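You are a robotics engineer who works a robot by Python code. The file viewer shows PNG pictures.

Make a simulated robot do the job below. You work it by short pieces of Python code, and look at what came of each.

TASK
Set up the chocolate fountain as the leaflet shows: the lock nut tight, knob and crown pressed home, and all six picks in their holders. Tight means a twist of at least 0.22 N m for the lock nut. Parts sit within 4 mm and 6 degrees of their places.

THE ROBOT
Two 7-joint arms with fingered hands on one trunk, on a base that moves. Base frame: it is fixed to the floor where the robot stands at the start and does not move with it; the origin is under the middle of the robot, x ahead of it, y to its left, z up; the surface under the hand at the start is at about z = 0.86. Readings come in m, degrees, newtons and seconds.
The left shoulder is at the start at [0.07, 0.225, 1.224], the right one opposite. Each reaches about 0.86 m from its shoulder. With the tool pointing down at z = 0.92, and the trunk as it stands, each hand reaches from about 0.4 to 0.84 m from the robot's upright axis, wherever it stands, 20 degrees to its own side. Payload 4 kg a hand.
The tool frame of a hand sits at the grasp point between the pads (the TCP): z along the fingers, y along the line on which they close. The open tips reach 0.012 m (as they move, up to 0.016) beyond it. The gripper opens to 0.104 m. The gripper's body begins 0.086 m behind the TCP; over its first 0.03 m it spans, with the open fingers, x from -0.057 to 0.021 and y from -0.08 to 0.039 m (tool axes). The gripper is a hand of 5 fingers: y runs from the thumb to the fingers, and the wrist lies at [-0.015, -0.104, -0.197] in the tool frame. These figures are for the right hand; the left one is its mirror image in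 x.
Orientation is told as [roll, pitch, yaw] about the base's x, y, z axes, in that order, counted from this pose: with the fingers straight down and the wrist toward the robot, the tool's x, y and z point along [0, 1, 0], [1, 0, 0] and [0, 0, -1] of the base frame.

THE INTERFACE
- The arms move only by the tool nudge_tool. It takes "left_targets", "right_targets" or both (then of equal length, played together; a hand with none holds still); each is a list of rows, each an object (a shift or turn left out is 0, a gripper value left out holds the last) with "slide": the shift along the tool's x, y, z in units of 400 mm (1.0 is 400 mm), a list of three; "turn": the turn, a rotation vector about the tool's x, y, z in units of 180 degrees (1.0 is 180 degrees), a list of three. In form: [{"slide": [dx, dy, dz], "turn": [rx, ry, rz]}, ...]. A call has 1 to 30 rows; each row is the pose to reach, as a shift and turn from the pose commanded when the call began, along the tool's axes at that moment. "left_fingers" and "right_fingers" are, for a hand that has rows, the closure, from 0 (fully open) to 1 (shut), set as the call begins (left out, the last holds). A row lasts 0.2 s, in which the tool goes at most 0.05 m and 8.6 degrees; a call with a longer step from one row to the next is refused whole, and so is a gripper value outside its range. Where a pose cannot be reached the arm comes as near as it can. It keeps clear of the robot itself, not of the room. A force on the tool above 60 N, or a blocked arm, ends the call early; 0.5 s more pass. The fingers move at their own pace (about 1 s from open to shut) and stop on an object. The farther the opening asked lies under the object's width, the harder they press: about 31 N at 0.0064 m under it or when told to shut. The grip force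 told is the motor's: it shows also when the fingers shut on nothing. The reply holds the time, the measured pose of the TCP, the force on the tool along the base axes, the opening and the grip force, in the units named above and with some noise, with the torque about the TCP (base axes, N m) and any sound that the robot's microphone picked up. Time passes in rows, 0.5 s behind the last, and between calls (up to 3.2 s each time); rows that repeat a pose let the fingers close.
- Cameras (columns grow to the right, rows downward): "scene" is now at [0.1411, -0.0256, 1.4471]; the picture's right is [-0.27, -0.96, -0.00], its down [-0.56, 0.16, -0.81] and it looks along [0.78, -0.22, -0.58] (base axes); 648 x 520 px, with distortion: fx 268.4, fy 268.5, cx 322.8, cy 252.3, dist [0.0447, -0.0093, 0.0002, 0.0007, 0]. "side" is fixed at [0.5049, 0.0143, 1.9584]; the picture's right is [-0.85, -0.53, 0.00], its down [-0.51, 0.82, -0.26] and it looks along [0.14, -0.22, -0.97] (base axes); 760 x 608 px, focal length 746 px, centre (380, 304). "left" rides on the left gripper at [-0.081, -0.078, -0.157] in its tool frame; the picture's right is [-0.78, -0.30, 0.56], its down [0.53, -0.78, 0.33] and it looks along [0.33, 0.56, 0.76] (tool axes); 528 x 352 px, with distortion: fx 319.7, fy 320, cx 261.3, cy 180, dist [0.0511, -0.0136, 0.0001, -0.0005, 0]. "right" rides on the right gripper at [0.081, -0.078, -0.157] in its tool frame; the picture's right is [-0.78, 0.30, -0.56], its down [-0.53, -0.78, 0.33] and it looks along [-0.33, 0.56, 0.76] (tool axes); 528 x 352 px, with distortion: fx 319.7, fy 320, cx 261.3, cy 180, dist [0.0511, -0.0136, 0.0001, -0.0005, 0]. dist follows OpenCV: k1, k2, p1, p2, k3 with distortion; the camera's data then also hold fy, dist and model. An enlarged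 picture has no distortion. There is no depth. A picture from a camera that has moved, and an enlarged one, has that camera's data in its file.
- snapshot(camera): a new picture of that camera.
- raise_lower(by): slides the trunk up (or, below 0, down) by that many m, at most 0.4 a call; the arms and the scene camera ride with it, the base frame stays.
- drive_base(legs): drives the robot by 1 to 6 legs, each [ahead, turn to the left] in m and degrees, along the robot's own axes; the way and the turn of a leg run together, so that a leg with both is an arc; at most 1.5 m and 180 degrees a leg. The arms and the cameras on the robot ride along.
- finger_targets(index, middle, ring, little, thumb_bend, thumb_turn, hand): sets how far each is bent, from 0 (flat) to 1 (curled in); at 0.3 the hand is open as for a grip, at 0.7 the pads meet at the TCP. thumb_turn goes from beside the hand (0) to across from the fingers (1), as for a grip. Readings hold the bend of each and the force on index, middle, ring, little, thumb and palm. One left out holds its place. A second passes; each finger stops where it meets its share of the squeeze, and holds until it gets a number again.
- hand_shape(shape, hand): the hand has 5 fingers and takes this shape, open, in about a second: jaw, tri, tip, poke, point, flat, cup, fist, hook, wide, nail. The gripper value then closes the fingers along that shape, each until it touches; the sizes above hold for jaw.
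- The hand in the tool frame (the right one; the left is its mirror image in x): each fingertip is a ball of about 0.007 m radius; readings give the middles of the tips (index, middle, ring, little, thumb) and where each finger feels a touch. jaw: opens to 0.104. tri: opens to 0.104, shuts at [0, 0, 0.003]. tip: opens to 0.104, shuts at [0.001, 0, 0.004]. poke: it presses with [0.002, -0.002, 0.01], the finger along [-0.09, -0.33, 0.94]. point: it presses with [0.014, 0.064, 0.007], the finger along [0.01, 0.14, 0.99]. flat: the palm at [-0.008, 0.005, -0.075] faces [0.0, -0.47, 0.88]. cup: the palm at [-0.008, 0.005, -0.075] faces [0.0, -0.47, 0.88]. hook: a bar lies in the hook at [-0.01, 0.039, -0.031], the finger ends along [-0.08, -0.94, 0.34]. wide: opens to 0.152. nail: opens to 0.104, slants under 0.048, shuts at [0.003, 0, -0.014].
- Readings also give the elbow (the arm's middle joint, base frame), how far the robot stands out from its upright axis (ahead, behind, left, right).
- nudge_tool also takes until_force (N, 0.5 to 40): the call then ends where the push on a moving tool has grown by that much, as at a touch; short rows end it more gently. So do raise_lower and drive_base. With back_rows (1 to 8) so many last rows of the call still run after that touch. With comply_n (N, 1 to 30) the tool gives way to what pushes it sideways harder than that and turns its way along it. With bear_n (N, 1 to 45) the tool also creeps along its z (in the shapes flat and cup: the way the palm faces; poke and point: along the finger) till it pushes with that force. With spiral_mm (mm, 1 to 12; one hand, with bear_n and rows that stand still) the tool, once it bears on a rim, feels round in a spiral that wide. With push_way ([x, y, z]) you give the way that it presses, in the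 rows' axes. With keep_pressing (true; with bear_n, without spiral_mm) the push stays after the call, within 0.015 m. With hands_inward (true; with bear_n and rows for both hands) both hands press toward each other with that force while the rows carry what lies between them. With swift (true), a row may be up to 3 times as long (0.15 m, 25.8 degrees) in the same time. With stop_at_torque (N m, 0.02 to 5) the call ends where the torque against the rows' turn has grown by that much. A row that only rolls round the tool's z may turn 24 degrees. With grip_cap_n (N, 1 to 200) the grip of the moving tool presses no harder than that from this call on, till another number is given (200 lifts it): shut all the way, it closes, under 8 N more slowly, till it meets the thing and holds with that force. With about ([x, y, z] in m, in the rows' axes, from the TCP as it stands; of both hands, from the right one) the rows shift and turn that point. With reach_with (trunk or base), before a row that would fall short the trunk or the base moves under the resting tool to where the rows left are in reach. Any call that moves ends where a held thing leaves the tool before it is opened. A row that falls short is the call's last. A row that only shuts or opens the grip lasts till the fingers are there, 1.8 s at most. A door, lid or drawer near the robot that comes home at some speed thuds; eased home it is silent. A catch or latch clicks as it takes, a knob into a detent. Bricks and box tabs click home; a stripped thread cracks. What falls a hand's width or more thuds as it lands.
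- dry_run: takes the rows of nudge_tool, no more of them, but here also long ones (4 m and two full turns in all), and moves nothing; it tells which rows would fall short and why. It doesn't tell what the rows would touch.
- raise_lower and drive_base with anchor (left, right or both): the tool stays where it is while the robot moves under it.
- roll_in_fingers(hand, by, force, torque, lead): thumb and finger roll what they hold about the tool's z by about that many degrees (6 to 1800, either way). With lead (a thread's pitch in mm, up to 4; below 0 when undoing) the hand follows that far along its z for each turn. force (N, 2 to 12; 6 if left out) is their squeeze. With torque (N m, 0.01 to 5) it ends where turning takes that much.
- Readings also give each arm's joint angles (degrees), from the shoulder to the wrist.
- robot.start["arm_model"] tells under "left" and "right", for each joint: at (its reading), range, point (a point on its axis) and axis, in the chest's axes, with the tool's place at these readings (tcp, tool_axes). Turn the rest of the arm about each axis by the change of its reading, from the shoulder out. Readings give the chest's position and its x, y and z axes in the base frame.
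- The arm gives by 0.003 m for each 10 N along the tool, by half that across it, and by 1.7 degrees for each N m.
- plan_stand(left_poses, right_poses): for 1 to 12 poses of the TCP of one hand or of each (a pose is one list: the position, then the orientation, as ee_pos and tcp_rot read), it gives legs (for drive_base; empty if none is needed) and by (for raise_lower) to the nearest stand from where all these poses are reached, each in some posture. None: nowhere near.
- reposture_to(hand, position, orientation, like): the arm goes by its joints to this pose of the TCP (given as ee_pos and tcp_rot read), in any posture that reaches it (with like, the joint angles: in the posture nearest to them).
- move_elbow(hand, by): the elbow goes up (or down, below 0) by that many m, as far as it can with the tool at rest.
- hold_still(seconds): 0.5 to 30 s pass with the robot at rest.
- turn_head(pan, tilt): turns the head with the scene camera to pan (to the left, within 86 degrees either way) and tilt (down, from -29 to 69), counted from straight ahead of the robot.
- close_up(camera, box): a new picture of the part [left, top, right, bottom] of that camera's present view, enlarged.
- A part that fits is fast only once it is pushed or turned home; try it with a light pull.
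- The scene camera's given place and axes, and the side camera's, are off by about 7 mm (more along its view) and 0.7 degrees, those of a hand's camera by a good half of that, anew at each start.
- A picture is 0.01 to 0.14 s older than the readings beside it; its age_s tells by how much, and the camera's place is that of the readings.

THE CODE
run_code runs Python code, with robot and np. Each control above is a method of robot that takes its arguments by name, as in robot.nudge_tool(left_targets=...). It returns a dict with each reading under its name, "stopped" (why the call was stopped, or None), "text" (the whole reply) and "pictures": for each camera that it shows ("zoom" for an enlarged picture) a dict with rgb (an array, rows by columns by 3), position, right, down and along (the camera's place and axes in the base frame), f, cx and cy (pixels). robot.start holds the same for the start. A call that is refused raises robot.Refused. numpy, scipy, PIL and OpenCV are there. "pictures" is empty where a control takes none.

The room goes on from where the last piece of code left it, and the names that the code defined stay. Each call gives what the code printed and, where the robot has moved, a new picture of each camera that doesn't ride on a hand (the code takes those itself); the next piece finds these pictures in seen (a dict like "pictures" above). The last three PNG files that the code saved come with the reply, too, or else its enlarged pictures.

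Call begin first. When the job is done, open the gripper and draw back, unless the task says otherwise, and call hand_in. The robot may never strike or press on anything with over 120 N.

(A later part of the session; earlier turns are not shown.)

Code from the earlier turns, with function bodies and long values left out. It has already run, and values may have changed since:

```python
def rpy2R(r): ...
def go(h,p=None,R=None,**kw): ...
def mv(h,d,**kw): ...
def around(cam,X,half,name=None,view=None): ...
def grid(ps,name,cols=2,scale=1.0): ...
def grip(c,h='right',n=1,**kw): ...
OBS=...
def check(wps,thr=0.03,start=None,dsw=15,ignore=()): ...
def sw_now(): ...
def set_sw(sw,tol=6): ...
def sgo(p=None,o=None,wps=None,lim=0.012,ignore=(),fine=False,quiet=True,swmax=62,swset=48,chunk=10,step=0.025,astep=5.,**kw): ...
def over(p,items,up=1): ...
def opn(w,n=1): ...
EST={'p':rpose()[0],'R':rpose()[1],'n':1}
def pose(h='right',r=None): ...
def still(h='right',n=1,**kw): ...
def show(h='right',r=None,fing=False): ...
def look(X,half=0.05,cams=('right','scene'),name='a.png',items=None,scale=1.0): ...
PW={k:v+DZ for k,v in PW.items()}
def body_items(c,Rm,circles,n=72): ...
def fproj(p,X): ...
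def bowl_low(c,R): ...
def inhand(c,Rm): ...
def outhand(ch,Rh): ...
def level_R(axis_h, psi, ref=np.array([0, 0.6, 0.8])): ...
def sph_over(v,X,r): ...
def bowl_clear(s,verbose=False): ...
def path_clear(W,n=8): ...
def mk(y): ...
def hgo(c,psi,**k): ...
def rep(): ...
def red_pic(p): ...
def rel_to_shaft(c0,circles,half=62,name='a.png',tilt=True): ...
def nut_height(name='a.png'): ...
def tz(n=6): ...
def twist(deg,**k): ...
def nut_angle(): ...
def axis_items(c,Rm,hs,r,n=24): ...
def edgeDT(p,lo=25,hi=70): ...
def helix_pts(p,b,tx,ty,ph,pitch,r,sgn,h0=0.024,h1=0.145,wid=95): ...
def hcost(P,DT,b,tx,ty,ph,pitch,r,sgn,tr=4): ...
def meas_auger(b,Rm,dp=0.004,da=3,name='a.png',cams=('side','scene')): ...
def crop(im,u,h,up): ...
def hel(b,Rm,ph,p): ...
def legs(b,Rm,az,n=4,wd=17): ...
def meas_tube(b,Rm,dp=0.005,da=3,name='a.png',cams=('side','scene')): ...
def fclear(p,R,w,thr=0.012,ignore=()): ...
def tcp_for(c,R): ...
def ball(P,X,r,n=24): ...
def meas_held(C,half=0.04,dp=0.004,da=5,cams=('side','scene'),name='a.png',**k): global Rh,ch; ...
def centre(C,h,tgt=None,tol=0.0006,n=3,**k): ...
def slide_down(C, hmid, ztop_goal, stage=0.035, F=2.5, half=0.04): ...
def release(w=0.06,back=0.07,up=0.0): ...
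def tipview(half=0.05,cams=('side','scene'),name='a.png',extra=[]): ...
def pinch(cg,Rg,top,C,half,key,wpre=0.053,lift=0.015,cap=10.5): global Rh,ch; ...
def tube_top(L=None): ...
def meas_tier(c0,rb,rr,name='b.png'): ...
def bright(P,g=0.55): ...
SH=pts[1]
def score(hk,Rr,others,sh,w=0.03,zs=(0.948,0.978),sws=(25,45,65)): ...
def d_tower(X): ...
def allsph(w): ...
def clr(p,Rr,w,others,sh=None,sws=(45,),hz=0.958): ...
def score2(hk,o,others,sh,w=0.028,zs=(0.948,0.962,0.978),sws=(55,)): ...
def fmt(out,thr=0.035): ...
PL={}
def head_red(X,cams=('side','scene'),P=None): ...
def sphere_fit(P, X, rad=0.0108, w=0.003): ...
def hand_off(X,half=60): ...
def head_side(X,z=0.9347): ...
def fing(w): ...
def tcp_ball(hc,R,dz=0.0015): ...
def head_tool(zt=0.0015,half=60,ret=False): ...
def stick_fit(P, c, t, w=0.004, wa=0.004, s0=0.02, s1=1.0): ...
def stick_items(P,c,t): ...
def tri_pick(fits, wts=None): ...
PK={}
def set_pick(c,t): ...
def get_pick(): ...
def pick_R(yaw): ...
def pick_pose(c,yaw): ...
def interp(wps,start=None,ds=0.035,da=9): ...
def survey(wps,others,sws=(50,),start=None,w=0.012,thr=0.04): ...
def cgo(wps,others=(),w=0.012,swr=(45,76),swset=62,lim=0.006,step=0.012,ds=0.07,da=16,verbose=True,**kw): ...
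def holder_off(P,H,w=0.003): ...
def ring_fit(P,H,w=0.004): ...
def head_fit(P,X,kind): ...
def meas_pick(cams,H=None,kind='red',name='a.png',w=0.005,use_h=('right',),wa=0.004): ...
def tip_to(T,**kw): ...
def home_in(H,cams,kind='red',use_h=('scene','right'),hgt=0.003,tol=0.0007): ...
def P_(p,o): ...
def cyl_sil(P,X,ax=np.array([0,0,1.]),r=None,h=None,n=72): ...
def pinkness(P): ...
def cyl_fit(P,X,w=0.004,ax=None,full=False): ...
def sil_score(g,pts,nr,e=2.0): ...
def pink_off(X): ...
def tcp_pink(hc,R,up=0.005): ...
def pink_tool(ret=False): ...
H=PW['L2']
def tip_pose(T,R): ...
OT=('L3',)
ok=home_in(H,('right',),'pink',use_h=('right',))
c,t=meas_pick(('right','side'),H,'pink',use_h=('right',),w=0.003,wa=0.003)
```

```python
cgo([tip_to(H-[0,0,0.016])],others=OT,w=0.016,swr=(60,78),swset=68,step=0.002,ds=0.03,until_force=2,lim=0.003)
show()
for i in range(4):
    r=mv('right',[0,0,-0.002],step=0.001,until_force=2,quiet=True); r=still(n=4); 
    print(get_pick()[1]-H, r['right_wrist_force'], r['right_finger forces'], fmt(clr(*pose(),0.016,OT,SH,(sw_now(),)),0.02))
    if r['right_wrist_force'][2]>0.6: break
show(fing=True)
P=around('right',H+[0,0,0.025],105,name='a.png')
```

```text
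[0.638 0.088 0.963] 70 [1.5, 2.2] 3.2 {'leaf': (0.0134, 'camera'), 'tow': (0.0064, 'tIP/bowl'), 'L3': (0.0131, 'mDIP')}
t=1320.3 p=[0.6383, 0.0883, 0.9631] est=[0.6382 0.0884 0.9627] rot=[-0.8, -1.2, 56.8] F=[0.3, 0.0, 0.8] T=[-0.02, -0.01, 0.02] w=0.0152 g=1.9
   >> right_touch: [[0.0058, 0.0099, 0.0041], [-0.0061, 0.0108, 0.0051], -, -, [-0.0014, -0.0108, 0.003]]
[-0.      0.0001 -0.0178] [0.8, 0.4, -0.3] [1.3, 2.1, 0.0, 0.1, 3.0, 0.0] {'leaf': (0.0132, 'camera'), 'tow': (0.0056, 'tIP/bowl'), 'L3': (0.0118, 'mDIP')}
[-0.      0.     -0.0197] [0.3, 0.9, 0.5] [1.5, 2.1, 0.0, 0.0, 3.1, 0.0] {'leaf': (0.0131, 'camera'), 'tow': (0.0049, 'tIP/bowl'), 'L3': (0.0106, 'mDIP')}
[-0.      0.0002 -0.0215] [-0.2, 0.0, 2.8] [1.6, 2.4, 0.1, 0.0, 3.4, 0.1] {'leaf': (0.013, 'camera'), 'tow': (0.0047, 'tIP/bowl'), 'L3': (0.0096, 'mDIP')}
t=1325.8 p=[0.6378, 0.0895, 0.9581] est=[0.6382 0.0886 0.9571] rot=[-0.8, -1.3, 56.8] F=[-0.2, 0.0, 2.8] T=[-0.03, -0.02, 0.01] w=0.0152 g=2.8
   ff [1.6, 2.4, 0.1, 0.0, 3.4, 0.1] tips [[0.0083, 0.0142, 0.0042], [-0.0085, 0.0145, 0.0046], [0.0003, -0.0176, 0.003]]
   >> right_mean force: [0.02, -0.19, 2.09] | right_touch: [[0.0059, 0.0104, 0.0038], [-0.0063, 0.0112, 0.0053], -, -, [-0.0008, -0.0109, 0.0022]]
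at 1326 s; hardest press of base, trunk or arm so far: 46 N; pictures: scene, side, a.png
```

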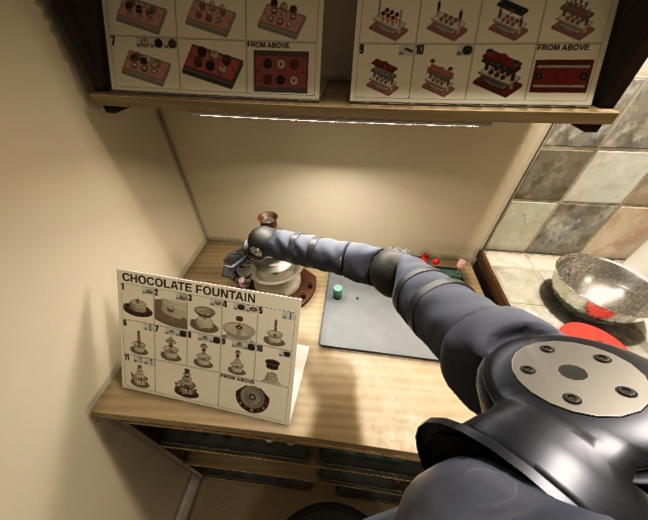

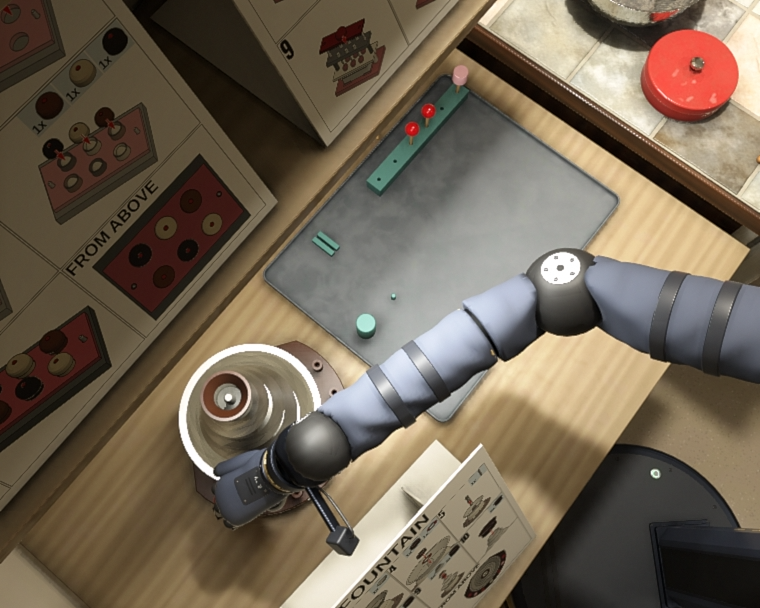

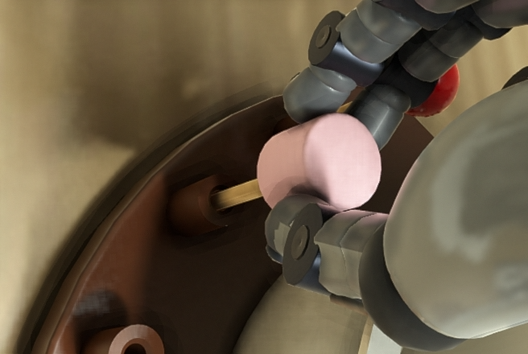

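```python
p,R=pose()
for w in (0.016,0.02,0.022,0.024,0.027):
    print(w,[fmt(clr(p+[0,0,dz],R,w,OT,SH,(sw_now(),)),0.015) for dz in (0,0.01,0.02,0.03)])
```

```text
0.016 [{'leaf': (0.013, 'camera'), 'tow': (0.0047, 'tIP/bowl'), 'L3': (0.0096, 'mDIP')}, {'leaf': (0.0143, 'camera'), 'tow': (0.0063, 'ttip/bowl'), 'L3': (0.0137, 'mtip')}, {'tow': (0.0089, 'palm2/t3')}, {'tow': (0.0101, 'palm2/t3')}]
0.02 [{'leaf': (0.013, 'camera'), 'tow': (0.0045, 'tIP/bowl'), 'L3': (0.0082, 'mDIP')}, {'leaf': (0.0143, 'camera'), 'tow': (0.006, 'ttip/bowl'), 'L3': (0.012, 'mtip')}, {'tow': (0.0056, 'ttip/bowl')}, {'tow': (0.0101, 'palm2/t3')}]
0.022 [{'leaf': (0.013, 'camera'), 'tow': (0.0044, 'tIP/bowl'), 'L3': (0.0075, 'mDIP')}, {'leaf': (0.0143, 'camera'), 'tow': (0.0058, 'ttip/bowl'), 'L3': (0.0112, 'mtip')}, {'tow': (0.0054, 'ttip/bowl')}, {'tow': (0.0101, 'palm2/t3')}]
0.024 [{'leaf': (0.013, 'camera'), 'tow': (0.0043, 'tIP/bowl'), 'L3': (0.0069, 'mDIP')}, {'leaf': (0.0143, 'camera'), 'tow': (0.0057, 'ttip/bowl'), 'L3': (0.0104, 'mtip')}, {'tow': (0.0052, 'ttip/bowl')}, {'tow': (0.0101, 'palm2/t3')}]
0.027 [{'leaf': (0.013, 'camera'), 'tow': (0.0043, 'tIP/bowl'), 'L3': (0.006, 'mDIP')}, {'leaf': (0.0143, 'camera'), 'tow': (0.0055, 'ttip/bowl'), 'L3': (0.0091, 'mtip')}, {'tow': (0.005, 'ttip/bowl'), 'L3': (0.0147, 'mtip')}, {'tow': (0.0101, 'palm2/t3')}]
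at 1326 s; hardest press of base, trunk or arm so far: 46 N; pictures: none, as the robot has not moved
```

```python
opn(0.027,n=3); show(fing=True)
PK['held']=False
P1=around('right',H+[0,0,0.03],105)
p,R=pose()
cgo([(p+[0,0,0.03],R)],others=OT,w=0.027,swr=(60,78),swset=68,step=0.004,ds=0.03,lim=0.003,until_force=3)
P2=around('right',H+[0,0,0.03],105)
grid([over(P1,[]),over(P2,[])],'a.png',cols=2); show(fing=True)
```

```text
t=1327.4 p=[0.6374, 0.09, 0.9567] est=[0.6382 0.0886 0.9571] rot=[-0.8, -1.2, 56.8] F=[0.3, 0.5, -0.5] T=[0.01, 0.01, -0.03] w=0.0243 g=0.1
   ff [0.0, 0.0, 0.0, 0.1, 0.0, 0.0] tips [[0.0086, 0.0212, 0.0042], [-0.0084, 0.0212, 0.0051], [0.0, -0.0212, 0.0033]]
   >> right_mean force: [0.05, -0.11, 0.73]
[0.638 0.089 0.972] 69 [0.1, 0.0] 0.0 {'leaf': (0.0158, 'camera'), 'tow': (0.0049, 'ttip/bowl'), 'L3': (0.0114, 'mtip')}
[0.638 0.089 0.987] 69 [0.0, 0.1] 0.0 {'leaf': (0.0234, 'camera'), 'tow': (0.01, 'palm2/t3'), 'L3': (0.0226, 'mtip')}
t=1330.1 p=[0.6384, 0.0882, 0.987] est=[0.6382 0.0886 0.9871] rot=[-0.8, -1.3, 56.7] F=[-1.3, 0.2, -0.3] T=[0.01, 0.0, 0.01] w=0.0242 g=0.1
   ff [0.0, 0.1, 0.0, 0.1, 0.0, 0.0] tips [[0.0086, 0.0212, 0.0042], [-0.0079, 0.0202, 0.0045], [0.0, -0.0212, 0.0033]]
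at 1330 s; hardest press of base, trunk or arm so far: 46 N; pictures: scene, side, a.png
```

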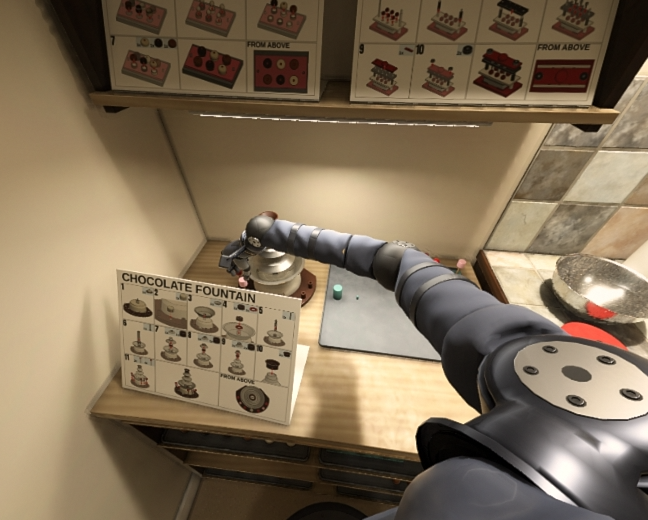

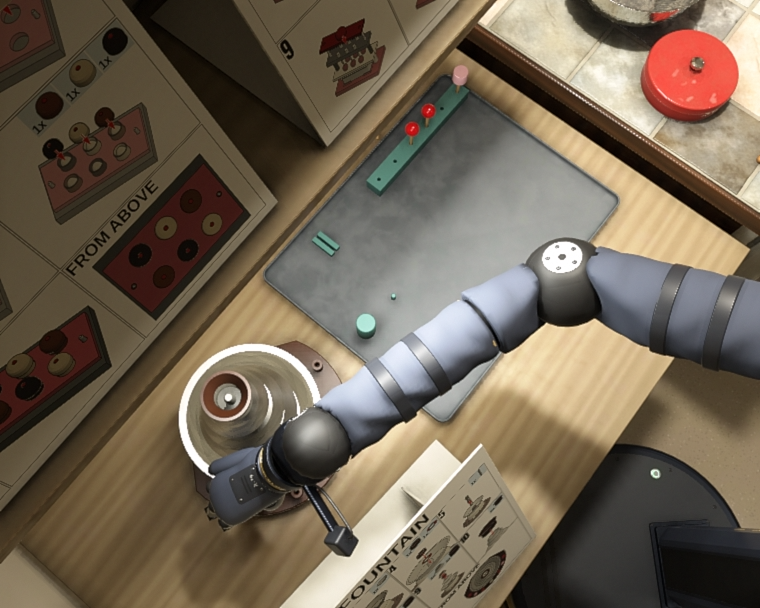

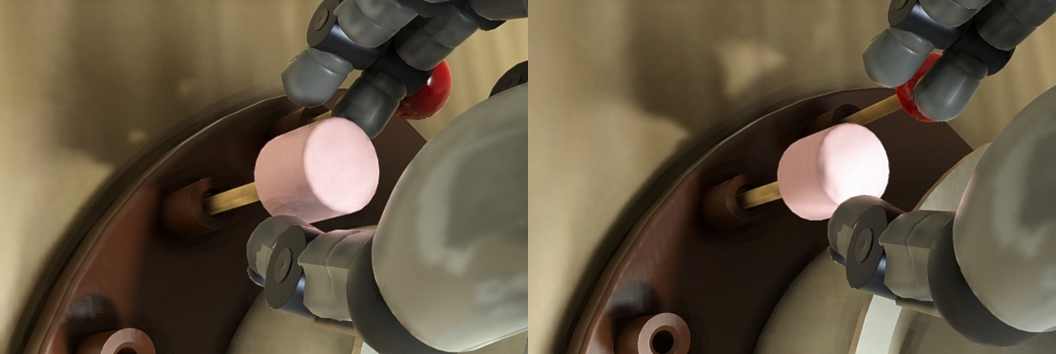

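```python
OT=('L3','L2')
p,R=pose()
cgo([(p+[-0.005,0,0.03],R),(p+[-0.02,-0.01,0.075],R),P_((0.59,0.04,1.07),(0,0,55)),P_((0.59,-0.03,1.07),(0,0,55)),P_((0.60,-0.12,1.07),(0,0,45)),P_((0.63,-0.3,1.06),(0,0,15))],others=OT,w=0.027,swr=(45,76),swset=62,lim=0.004)
show(); print(OBS)
look((0.65,0.07,0.93),half=0.09,cams=('side','scene'))
```

```text
[0.633 0.089 1.017] 70 [0.0, 0.1] 0.1 {'tow': (0.0265, 'kn3/t3')}
[0.618 0.078 1.062] 70 [0.1, 0.0] 0.0 {'tow': (0.0352, 'kn3/cr')}
[0.59 0.04 1.07] 71 [0.0, 0.0] 0.0 {'tow': (0.0357, 'kn3/cr')}
[ 0.59 -0.03  1.07] 76 [0.1, 0.0] 0.0 {}
[ 0.595 -0.075  1.07 ] 79 [0.0, 0.0] 0.1 {}
[ 0.6  -0.12  1.07] 68 [0.1, 0.0] 0.0 {}
[ 0.61  -0.18   1.067] 76 [0.0, 0.0] 0.1 {}
[ 0.62  -0.24   1.063] 67 [0.0, 0.1] 0.1 {}
[ 0.63 -0.3   1.06] 69 [0.1, 0.1] 0.1 {}
t=1346.9 p=[0.6295, -0.3014, 1.0591] est=[ 0.6299 -0.3003  1.0598] rot=[-0.2, 0.2, 15.0] F=[-0.2, 0.3, -0.6] T=[0.02, -0.01, -0.04] w=0.0242 g=0.1
{'housing': (array([0.7072, 0.001 ]), 0.068, 0.935), 'pan': ([0.6, -0.98], 0.16, 1.02), 'lid': ([0.427, -0.817], 0.08, 0.94), 'bowlF': (array([0.7072, 0.001 ]), 0.094, 0.971), 'p6': (array([ 0.733 , -0.6064]), 0.0115, 0.947), 'p3': (array([ 0.749 , -0.4873]), 0.0106, 0.9465), 'p4': (array([ 0.7437, -0.5269]), 0.0106, 0.9465), 'tower': (array([0.7079, 0.0005]), 0.028, 1.14), 'tier1': (array([0.7079, 0.0005]), 0.064, 0.992), 'peg1': ((0.643, -0.262), 0.004, 0.878), 'peg2': ((0.652, -0.198), 0.013, 0.91), 'bars': ((0.765, -0.29), 0.02, 0.872), 'tier2': (array([0.7079, 0.0005]), 0.052, 1.039), 'tier3': (array([0.7079, 0.0005]), 0.04, 1.087), 'tier1b': (array([0.7079, 0.0005]), 0.048, 1.002), 'tier2b': (array([0.7079, 0.0005]), 0.039, 1.05), 'tier3b': (array([0.7079, 0.0005]), 0.03, 1.098), 'pL3': (array([0.6804, 0.1123]), 0.011, 0.96)}
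at 1347 s; hardest press of base, trunk or arm so far: 46 N; pictures: scene, side, a.png
```

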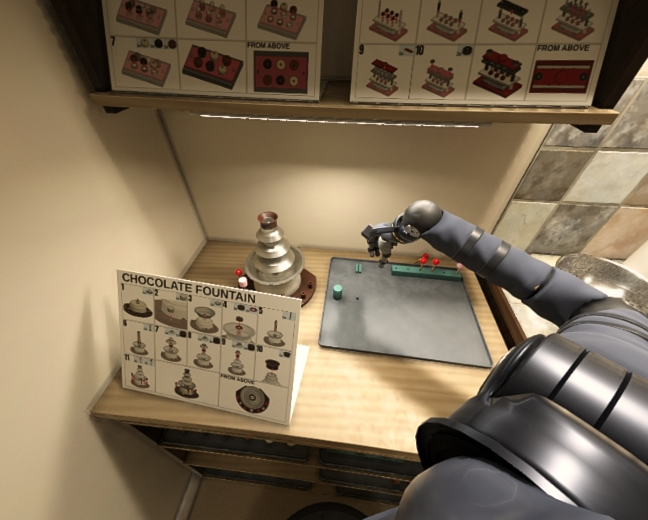

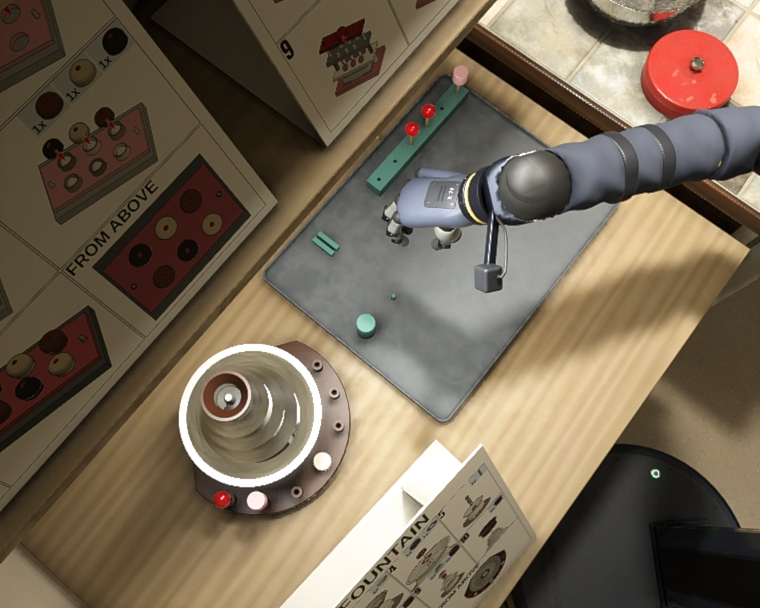

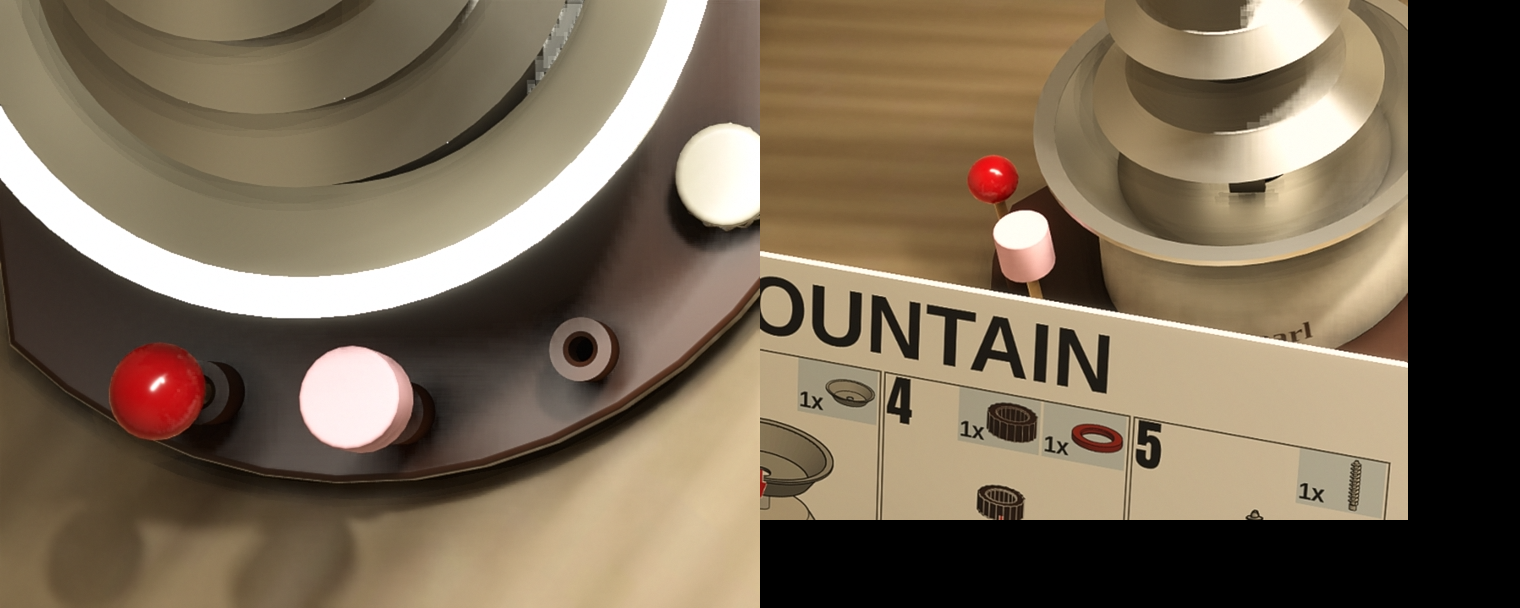

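```python
OBS['pL2']=(PW['L2'][:2].copy(),0.012,0.96)
print(PL); print({k:v for k,v in PW.items()})
```

```text
{'L3': array([-13.,   1.,  27.]), 'L2': array([-4., -2., 62.]), 'L1': array([-6., -9., 83.]), 'R1': array([  5.,   2., -70.]), 'R2': array([ 30.,   6., -43.]), 'R3': array([ 29.,  12., -22.])}
{'r1': array([ 0.7595, -0.4084,  0.9345]), 'r2': array([ 0.7542, -0.448 ,  0.9345]), 'r3': array([ 0.7489, -0.4876,  0.9345]), 'r4': array([ 0.7436, -0.5272,  0.9345]), 'washer': array([ 0.681 , -0.5887,  0.8684]), 'knob': array([ 0.6179, -0.3764,  0.8795]), 'pin': array([0.5996, 0.0011, 0.8872]), 'R3': array([ 0.6802, -0.1096,  0.9006]), 'R2': array([ 0.6375, -0.0888,  0.9006]), 'R1': array([ 0.607 , -0.0524,  0.9006]), 'L1': array([0.6071, 0.0547, 0.9006]), 'L2': array([0.6376, 0.0911, 0.9006]), 'L3': array([0.6804, 0.1123, 0.9006]), 'tube': array([ 0.6523, -0.1978,  1.0531]), 't1': array([ 0.5256, -0.327 ,  0.8961]), 't2': array([ 0.5319, -0.2038,  0.8961]), 'hole': array([ 0.5284, -0.5002,  0.8684]), 'htop': array([0.7075, 0.001 , 0.9348]), 'k1': array([ 0.7382, -0.5667,  0.9353]), 'k2': array([ 0.733 , -0.6064,  0.9353])}
at 1347 s; hardest press of base, trunk or arm so far: 46 N; pictures: none, as the robot has not moved
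```

```python
import itertools,time
def best_or(hk,others,rolls,pitches,yaws,sws=(65,),n=8):
    res=[]
    for o in itertools.product(rolls,pitches,yaws):
        s,out=score2(hk,o,others,SH,0.027,(0.949,0.962,0.978),sws); res.append((s,o,out))
    res.sort(key=lambda a:-a[0])
    for s,o,out in res[:n]: print(round(s,4),o,fmt(out,0.03))
    return res
t0=time.time()
res=best_or('L1',('L2','L3'),range(-12,7,3),range(-15,7,3),range(68,112,6))
print(time.time()-t0)
```

```text
0.0089 (-9, -9, 86) {'leaf': (0.009, 'camera'), 'tow': (0.0055, 'ttip/bowl'), 'L2': (0.0085, 'mtip')}
0.0087 (-3, -9, 80) {'leaf': (0.0142, 'camera'), 'tow': (0.0087, 'kn3/t2'), 'L2': (0.0067, 'mDIP')}
0.0087 (-3, -6, 80) {'leaf': (0.0133, 'camera'), 'tow': (0.0101, 'palm2/t2'), 'L2': (0.0054, 'mDIP')}
0.0085 (-9, -12, 86) {'leaf': (0.011, 'camera'), 'tow': (0.0053, 'ttip/bowl'), 'L2': (0.0086, 'mtip')}
0.0084 (-6, -9, 86) {'leaf': (0.0174, 'camera'), 'tow': (0.0052, 'tIP/bowl'), 'L2': (0.0084, 'mtip')}
0.0083 (-12, -15, 86) {'leaf': (0.0095, 'camera'), 'tow': (0.0052, 'ttip/bowl'), 'L2': (0.009, 'mtip')}
0.0082 (-9, -15, 86) {'leaf': (0.014, 'camera'), 'tow': (0.0051, 'ttip/bowl'), 'L2': (0.0088, 'mtip')}
0.008 (-6, -12, 86) {'leaf': (0.0185, 'camera'), 'tow': (0.005, 'tIP/bowl'), 'L2': (0.0085, 'mtip')}
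0.9434034824371338
at 1347 s; hardest press of base, trunk or arm so far: 46 N; pictures: none, as the robot has not moved
```

```python
t0=time.time()
res=best_or('L1',('L2','L3'),range(-40,41,5),range(-30,31,5),range(-90,141,10),sws=(45,65),n=15)
print(time.time()-t0)
```

```text
0.0119 (-15, -30, 80) {'leaf': (0.012, 'camera'), 'tow': (0.0074, 'ttip/bowl'), 'L2': (0.0108, 'mtip')}
0.0116 (-10, -25, 80) {'leaf': (0.0123, 'camera'), 'tow': (0.0073, 'ttip/bowl'), 'L2': (0.0095, 'mtip')}
0.0108 (-10, -30, 80) {'leaf': (0.019, 'camera'), 'tow': (0.0068, 'lDIP/t1'), 'L2': (0.0104, 'mtip')}
0.008 (-5, -15, 80) {'leaf': (0.0092, 'camera'), 'tow': (0.008, 'kn3/t2'), 'L2': (0.0081, 'mtip')}
0.0078 (-5, -10, 80) {'leaf': (0.0078, 'camera'), 'tow': (0.0108, 'kn3/t2'), 'L2': (0.0075, 'mDIP')}
0.0076 (-5, -5, 80) {'leaf': (0.0076, 'camera'), 'tow': (0.0078, 'tIP/bowl'), 'L2': (0.0055, 'mDIP')}
0.0072 (-40, -30, 90) {'leaf': (0.0176, 'camera'), 'tow': (0.0045, 'ttip/bowl'), 'L2': (0.0145, 'mtip'), 'arm': (0.0255, 'sw65')}
0.0071 (-35, -30, 90) {'leaf': (0.0187, 'camera'), 'tow': (0.0045, 'ttip/bowl'), 'L2': (0.0138, 'mtip')}
0.0071 (-30, -30, 90) {'leaf': (0.0212, 'camera'), 'tow': (0.0044, 'ttip/bowl'), 'L2': (0.0132, 'mtip')}
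0.007 (-25, -30, 90) {'leaf': (0.0251, 'camera'), 'tow': (0.0044, 'ttip/bowl'), 'L2': (0.0126, 'mtip')}
0.007 (-20, -30, 90) {'tow': (0.0043, 'ttip/bowl'), 'L2': (0.012, 'mtip')}
0.0069 (-15, -30, 90) {'tow': (0.0043, 'ttip/bowl'), 'L2': (0.0115, 'mtip')}
0.0068 (-40, -25, 90) {'leaf': (0.0122, 'camera'), 'tow': (0.0042, 'ttip/bowl'), 'L2': (0.0133, 'mtip'), 'arm': (0.0153, 'sw65')}
0.0067 (-35, -25, 90) {'leaf': (0.0129, 'camera'), 'tow': (0.0042, 'ttip/bowl'), 'L2': (0.0127, 'mtip'), 'arm': (0.0235, 'sw65')}
0.0067 (-10, 0, 90) {'leaf': (0.0107, 'camera'), 'tow': (0.0042, 'tIP/bowl'), 'L2': (0.0078, 'mDIP')}
19.525676727294922
at 1347 s; hardest press of base, trunk or arm so far: 46 N; pictures: none, as the robot has not moved
```

```python
print(score2('L1',(-5,-9,82),('L2','L3'),SH,0.027,(0.949,0.962,0.978),(65,)))
Rg=rpy2R((-5,-9,-7.6)); hc=PW['r3'].copy()
set_sw(45); opn(0.037)
pg=tcp_ball(hc,Rg)
print(check([(pg+[0,0,0.05],Rg),(pg,Rg)]))
sgo(wps=[((0.70,-0.42,1.03),Rg),(pg+[0,0,0.04],Rg)]); show()
d,_=hand_off(hc)
L=look(hc,half=0.04,cams=('right','scene','side'),name=None); grid([over(P,[ball(P,hc,0.0105)]) for P in L.values()],'a.png',cols=3,scale=0.7)
```

```text
(np.float64(0.010991626237121572), {'leaf': (np.float64(0.011907577632448589), np.float64(0.011907577632448589), 'camera'), 'shelf': (np.float64(0.20154950832857832), np.float64(0.20154950832857832), 'wrist'), 'plate': (np.float64(0.06113094588526239), np.float64(0.03820684117828899), 'ttip'), 'tow': (np.float64(0.010991626237121572), np.float64(0.006869766398200982), 'ttip/bowl'), 'L2': (np.float64(0.011879916245182845), np.float64(0.007424947653239278), 'mDIP'), 'L3': (np.float64(0.07749697833583402), np.float64(0.048435611459896256), 'rPIP'), 'arm': (np.float64(0.06440206361877962), np.float64(0.06440206361877962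), 'sw65'), 'reach': (np.float64(0.14007424951372993), np.float64(0.09338283300915329), '')})
{'p3': (0.025, 'ringf'), 'p4': (0.024, 'ringf')}
t=1356.8 p=[0.746, -0.4881, 0.9741] est=[ 0.7474 -0.4875  0.9755] rot=[-4.8, -8.8, -7.6] F=[-0.3, 0.1, 0.2] T=[-0.01, 0.02, 0.01] w=0.033 g=0.1
   head seen at [ 0.0024 -0.0002  0.    ] perp [0.002  0.0003 0.0008] 0.0105 70.0
at 1357 s; hardest press of base, trunk or arm so far: 46 N; pictures: scene, side, a.png
```

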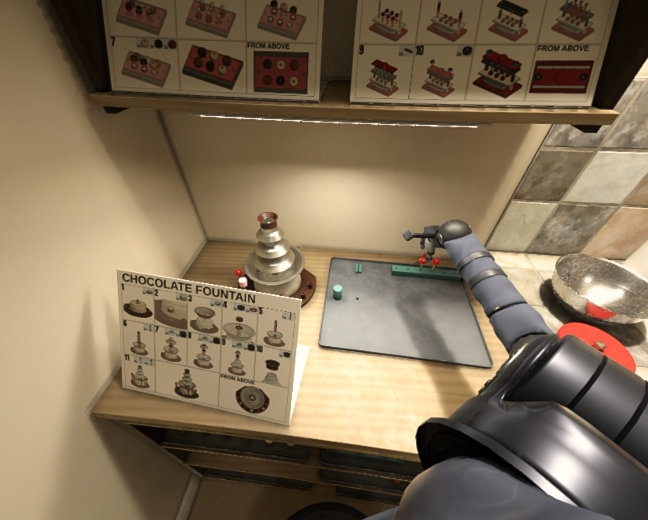

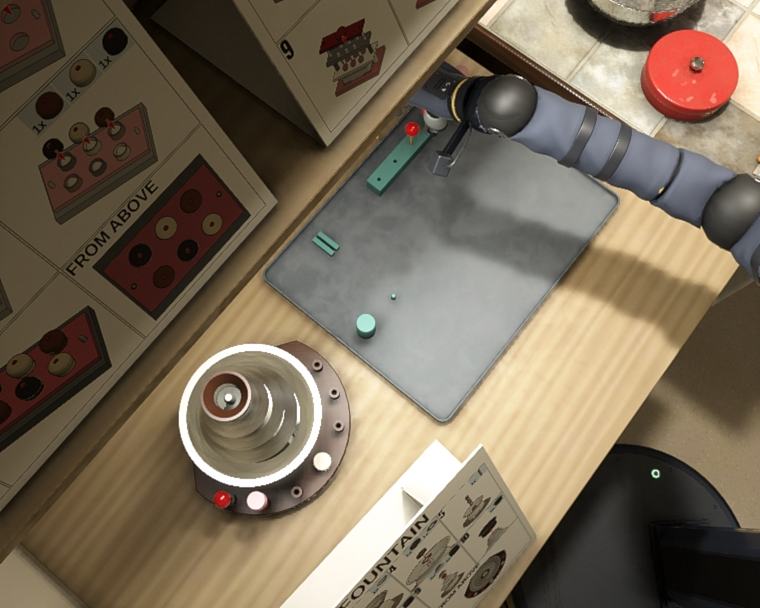

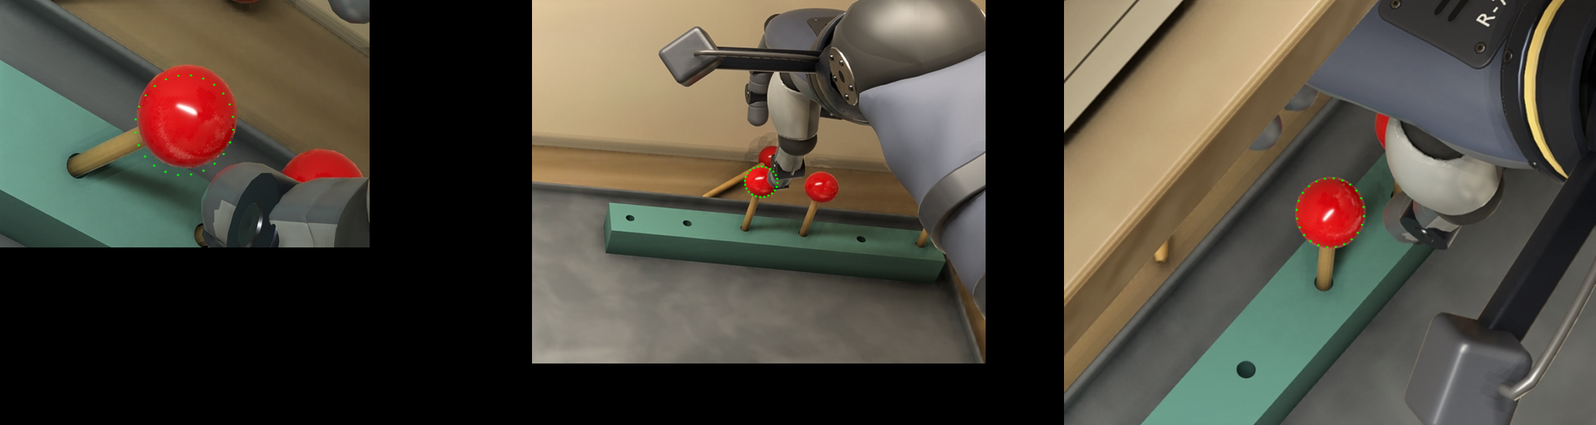

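```python
EST['p']=EST['p']-0.6*d; EST['n']=8
go('right',pg+[0,0,0.02],Rg,step=0.006,quiet=True); d,_=hand_off(hc); EST['p']=EST['p']-0.4*(d-[0.001,0,0])
r=go('right',pg,Rg,step=0.004,until_force=2); show(fing=True)
P,h=head_tool(ret=True)
L=tipview(0.04,cams=('right','scene'),extra=[])
```

```text
head seen at [ 0.0001 -0.0012  0.    ] perp [-0.0002 -0.0009  0.0005] 0.0106 70.0
t=1359.7 p=[0.7493, -0.4881, 0.9347] est=[ 0.7479 -0.4874  0.9357] rot=[-4.9, -8.9, -7.7] F=[-0.1, 0.1, 0.5] T=[0.03, -0.05, -0.02] w=0.033 g=0.1
t=1359.7 p=[0.7493, -0.4881, 0.9347] est=[ 0.7479 -0.4874  0.9357] rot=[-4.9, -8.9, -7.7] F=[-0.1, 0.1, 0.5] T=[0.03, -0.05, -0.02] w=0.033 g=0.1
   ff [0.1, 0.0, 0.0, 0.0, 0.1, 0.0] tips [[0.0091, 0.0263, 0.0039], [-0.008, 0.025, 0.0049], [0.0, -0.0261, 0.0044]]
   head in tool: perp [0.0001 0.0009 0.0016] on x=0 [0.     0.0011 0.0019] r 0.0104 65
at 1360 s; hardest press of base, trunk or arm so far: 46 N; pictures: scene, side, a.png
```

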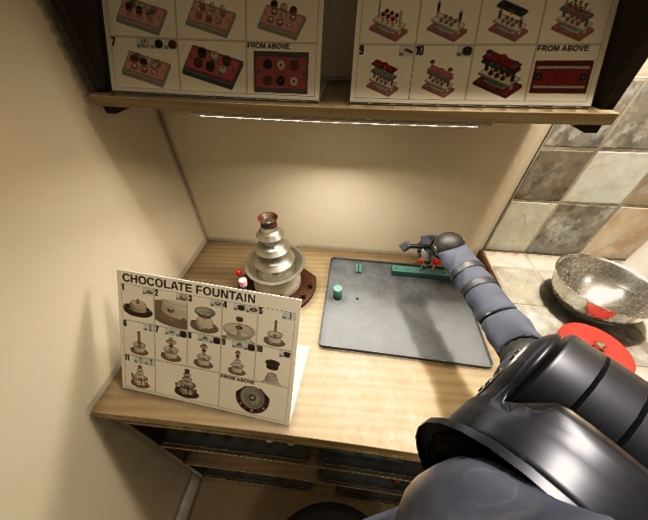

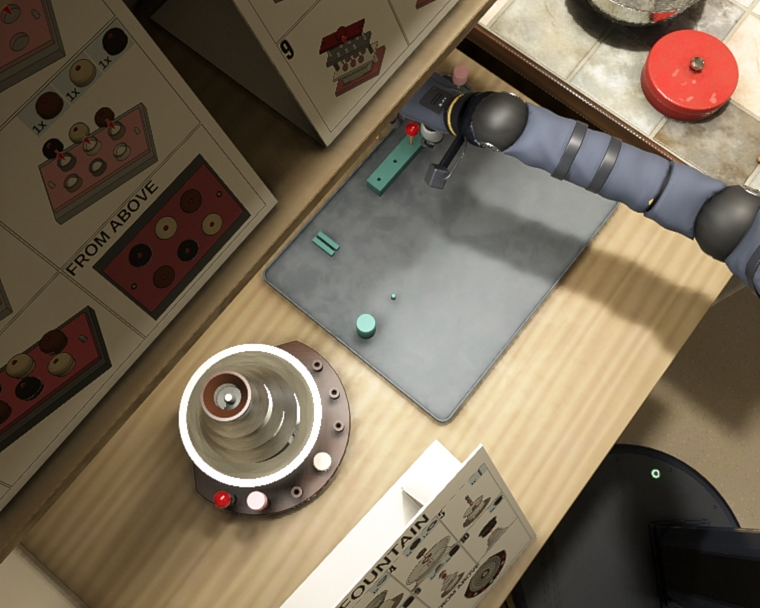

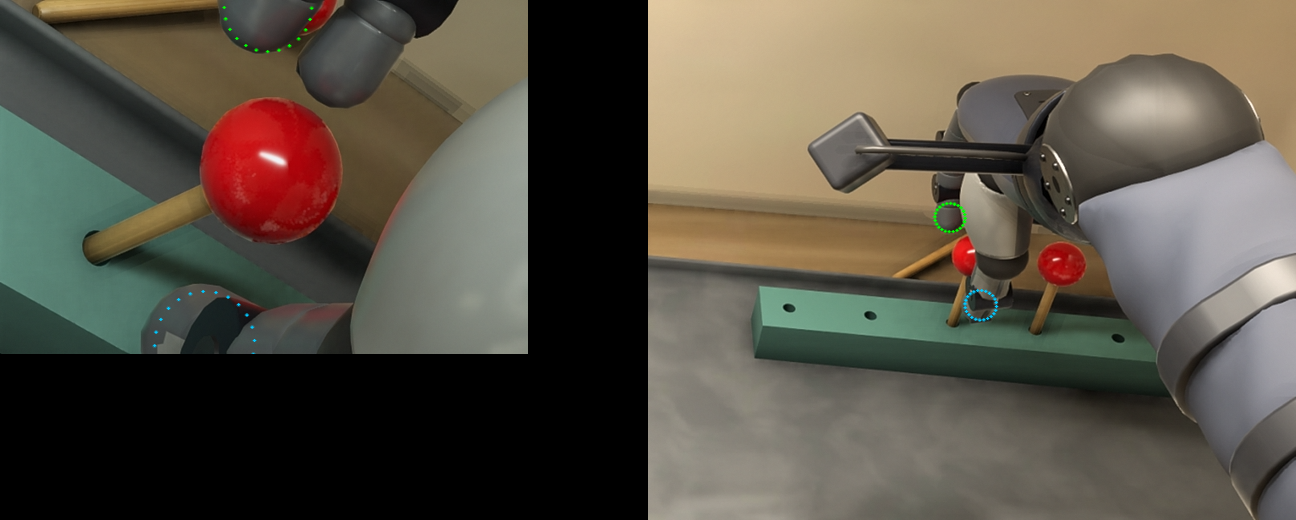

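```python
LP=0.069
opn(0.028); grip(1.0,n=4,grip_cap_n=2.5); show(fing=True)
P1,h1=head_tool(ret=True)
mv('right',[0,0,0.006],step=0.002,quiet=True); still(n=3); show(fing=True)
P2,h2=head_tool(ret=True)
grid([over(P1,[]),over(P2,[])],'a.png',cols=2)
```

```text
t=1362.2 p=[0.7493, -0.4882, 0.935] est=[ 0.7479 -0.4874  0.9357] rot=[-4.9, -8.9, -7.7] F=[-0.4, 0.4, -0.2] T=[-0.01, -0.02, 0.01] w=0.0139 g=2.8
   ff [1.5, 2.0, 0.0, 0.0, 3.0, 0.0] tips [[0.0093, 0.012, 0.0039], [-0.0081, 0.0142, 0.0035], [-0.0002, -0.0168, 0.0031]]
   >> right_mean force: [-0.05, -0.06, 0.07] | right_touch: [[0.0048, 0.0078, 0.0039], [-0.0061, 0.0089, 0.0054], -, -, [-0.0009, -0.0108, 0.0022]]
   head in tool: perp [-0.0004 -0.0002  0.0019] on x=0 [ 0.     -0.0006  0.0012] r 0.0103 62
t=1364.0 p=[0.7476, -0.4886, 0.9424] est=[ 0.7479 -0.4875  0.9417] rot=[-5.0, -8.9, -7.7] F=[0.0, -1.0, 0.4] T=[-0.02, -0.05, 0.02] w=0.0135 g=2.7
   ff [1.5, 1.9, 0.0, 0.1, 2.9, 0.0] tips [[0.0093, 0.012, 0.0039], [-0.0081, 0.0142, 0.0035], [-0.0002, -0.0168, 0.0031]]
   >> right_mean force: [0.12, 0.17, 0.09] | right_touch: [[0.0049, 0.008, 0.0044], [-0.0059, 0.0088, 0.0052], -, -, [-0.0005, -0.0113, 0.0019]]
   head in tool: perp [-0.0002 -0.0003  0.0021] on x=0 [ 0.     -0.0004  0.0017] r 0.0104 60
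at 1364 s; hardest press of base, trunk or arm so far: 46 N; pictures: scene, side, a.png
```

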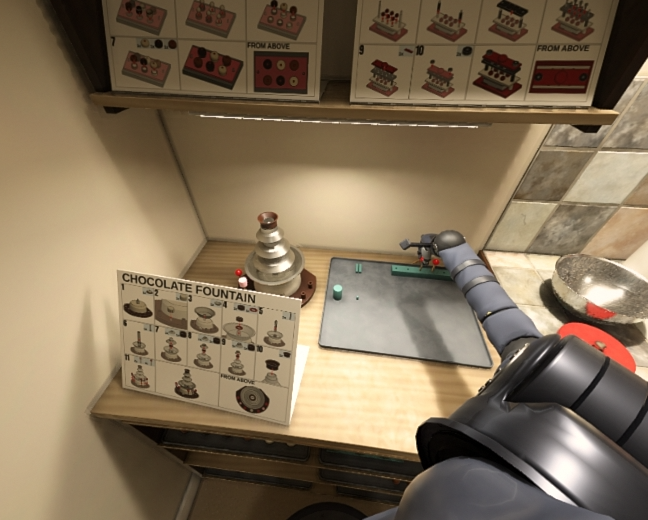

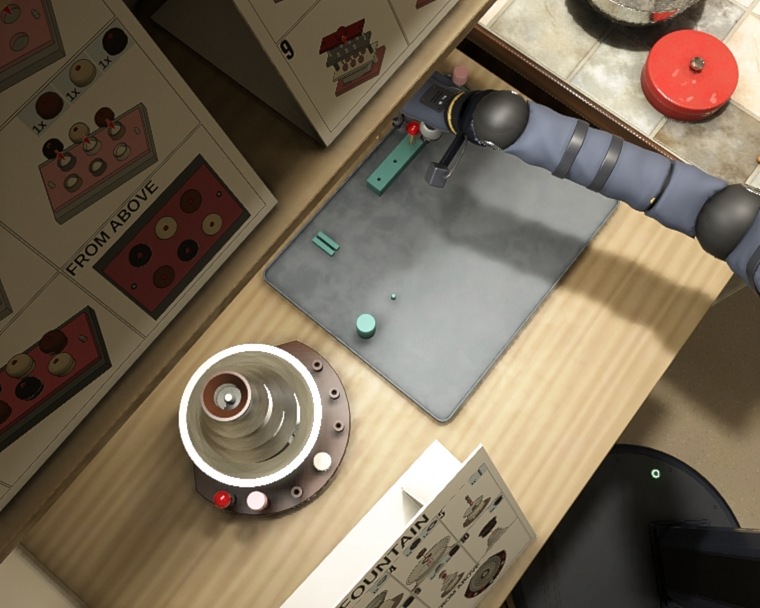

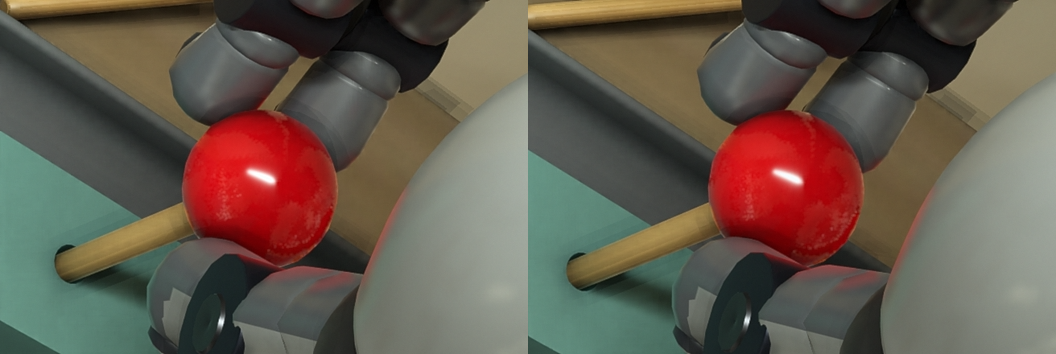

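```python
mv('right',[0,0,0.012],step=0.003,quiet=True); head_tool()
mv('right',[0,0,0.014],step=0.003,quiet=True); h=head_tool(); show(fing=True)
p,R=pose(); c=p+R@h; set_pick(c,c-[0,0,LP]); PK.pop('bias',None); PK['held']=True; OBS.pop('p3')
c,t=meas_pick(('right','scene','side'),None,'red')
```

```text
head in tool: perp [-0.0003 -0.0003  0.002 ] on x=0 [ 0.     -0.0006  0.0015] r 0.0104 59
   head in tool: perp [-0.0003 -0.0004  0.0021] on x=0 [ 0.     -0.0007  0.0015] r 0.0105 56
t=1367.2 p=[0.7479, -0.4879, 0.9694] est=[ 0.748  -0.4873  0.968 ] rot=[-4.9, -8.9, -7.7] F=[1.1, 0.3, -0.5] T=[0.0, -0.04, -0.01] w=0.0135 g=3.0
   ff [1.4, 1.9, 0.0, 0.0, 2.9, 0.0] tips [[0.0093, 0.012, 0.0039], [-0.0081, 0.0142, 0.0035], [-0.0002, -0.0168, 0.0031]]
   >> right_touch: [[0.0045, 0.008, 0.0038], [-0.0062, 0.0083, 0.0043], -, -, [-0.0012, -0.0113, 0.0022]]
   right q=81 dtip=[ 0.0002  0.0015 -0.0007]
   scene q=70 dtip=[-0.0003  0.0001 -0.0003]
   side q=78 dtip=[-0.0011  0.0012 -0.0008]
   pick head [ 0.7473 -0.487   0.9667] tip [ 0.7472 -0.4867  0.897 ] tilt [ 0.1 -0.3] res 0.95 len 0.0697
at 1367 s; hardest press of base, trunk or arm so far: 46 N; pictures: scene, side, a.png
```

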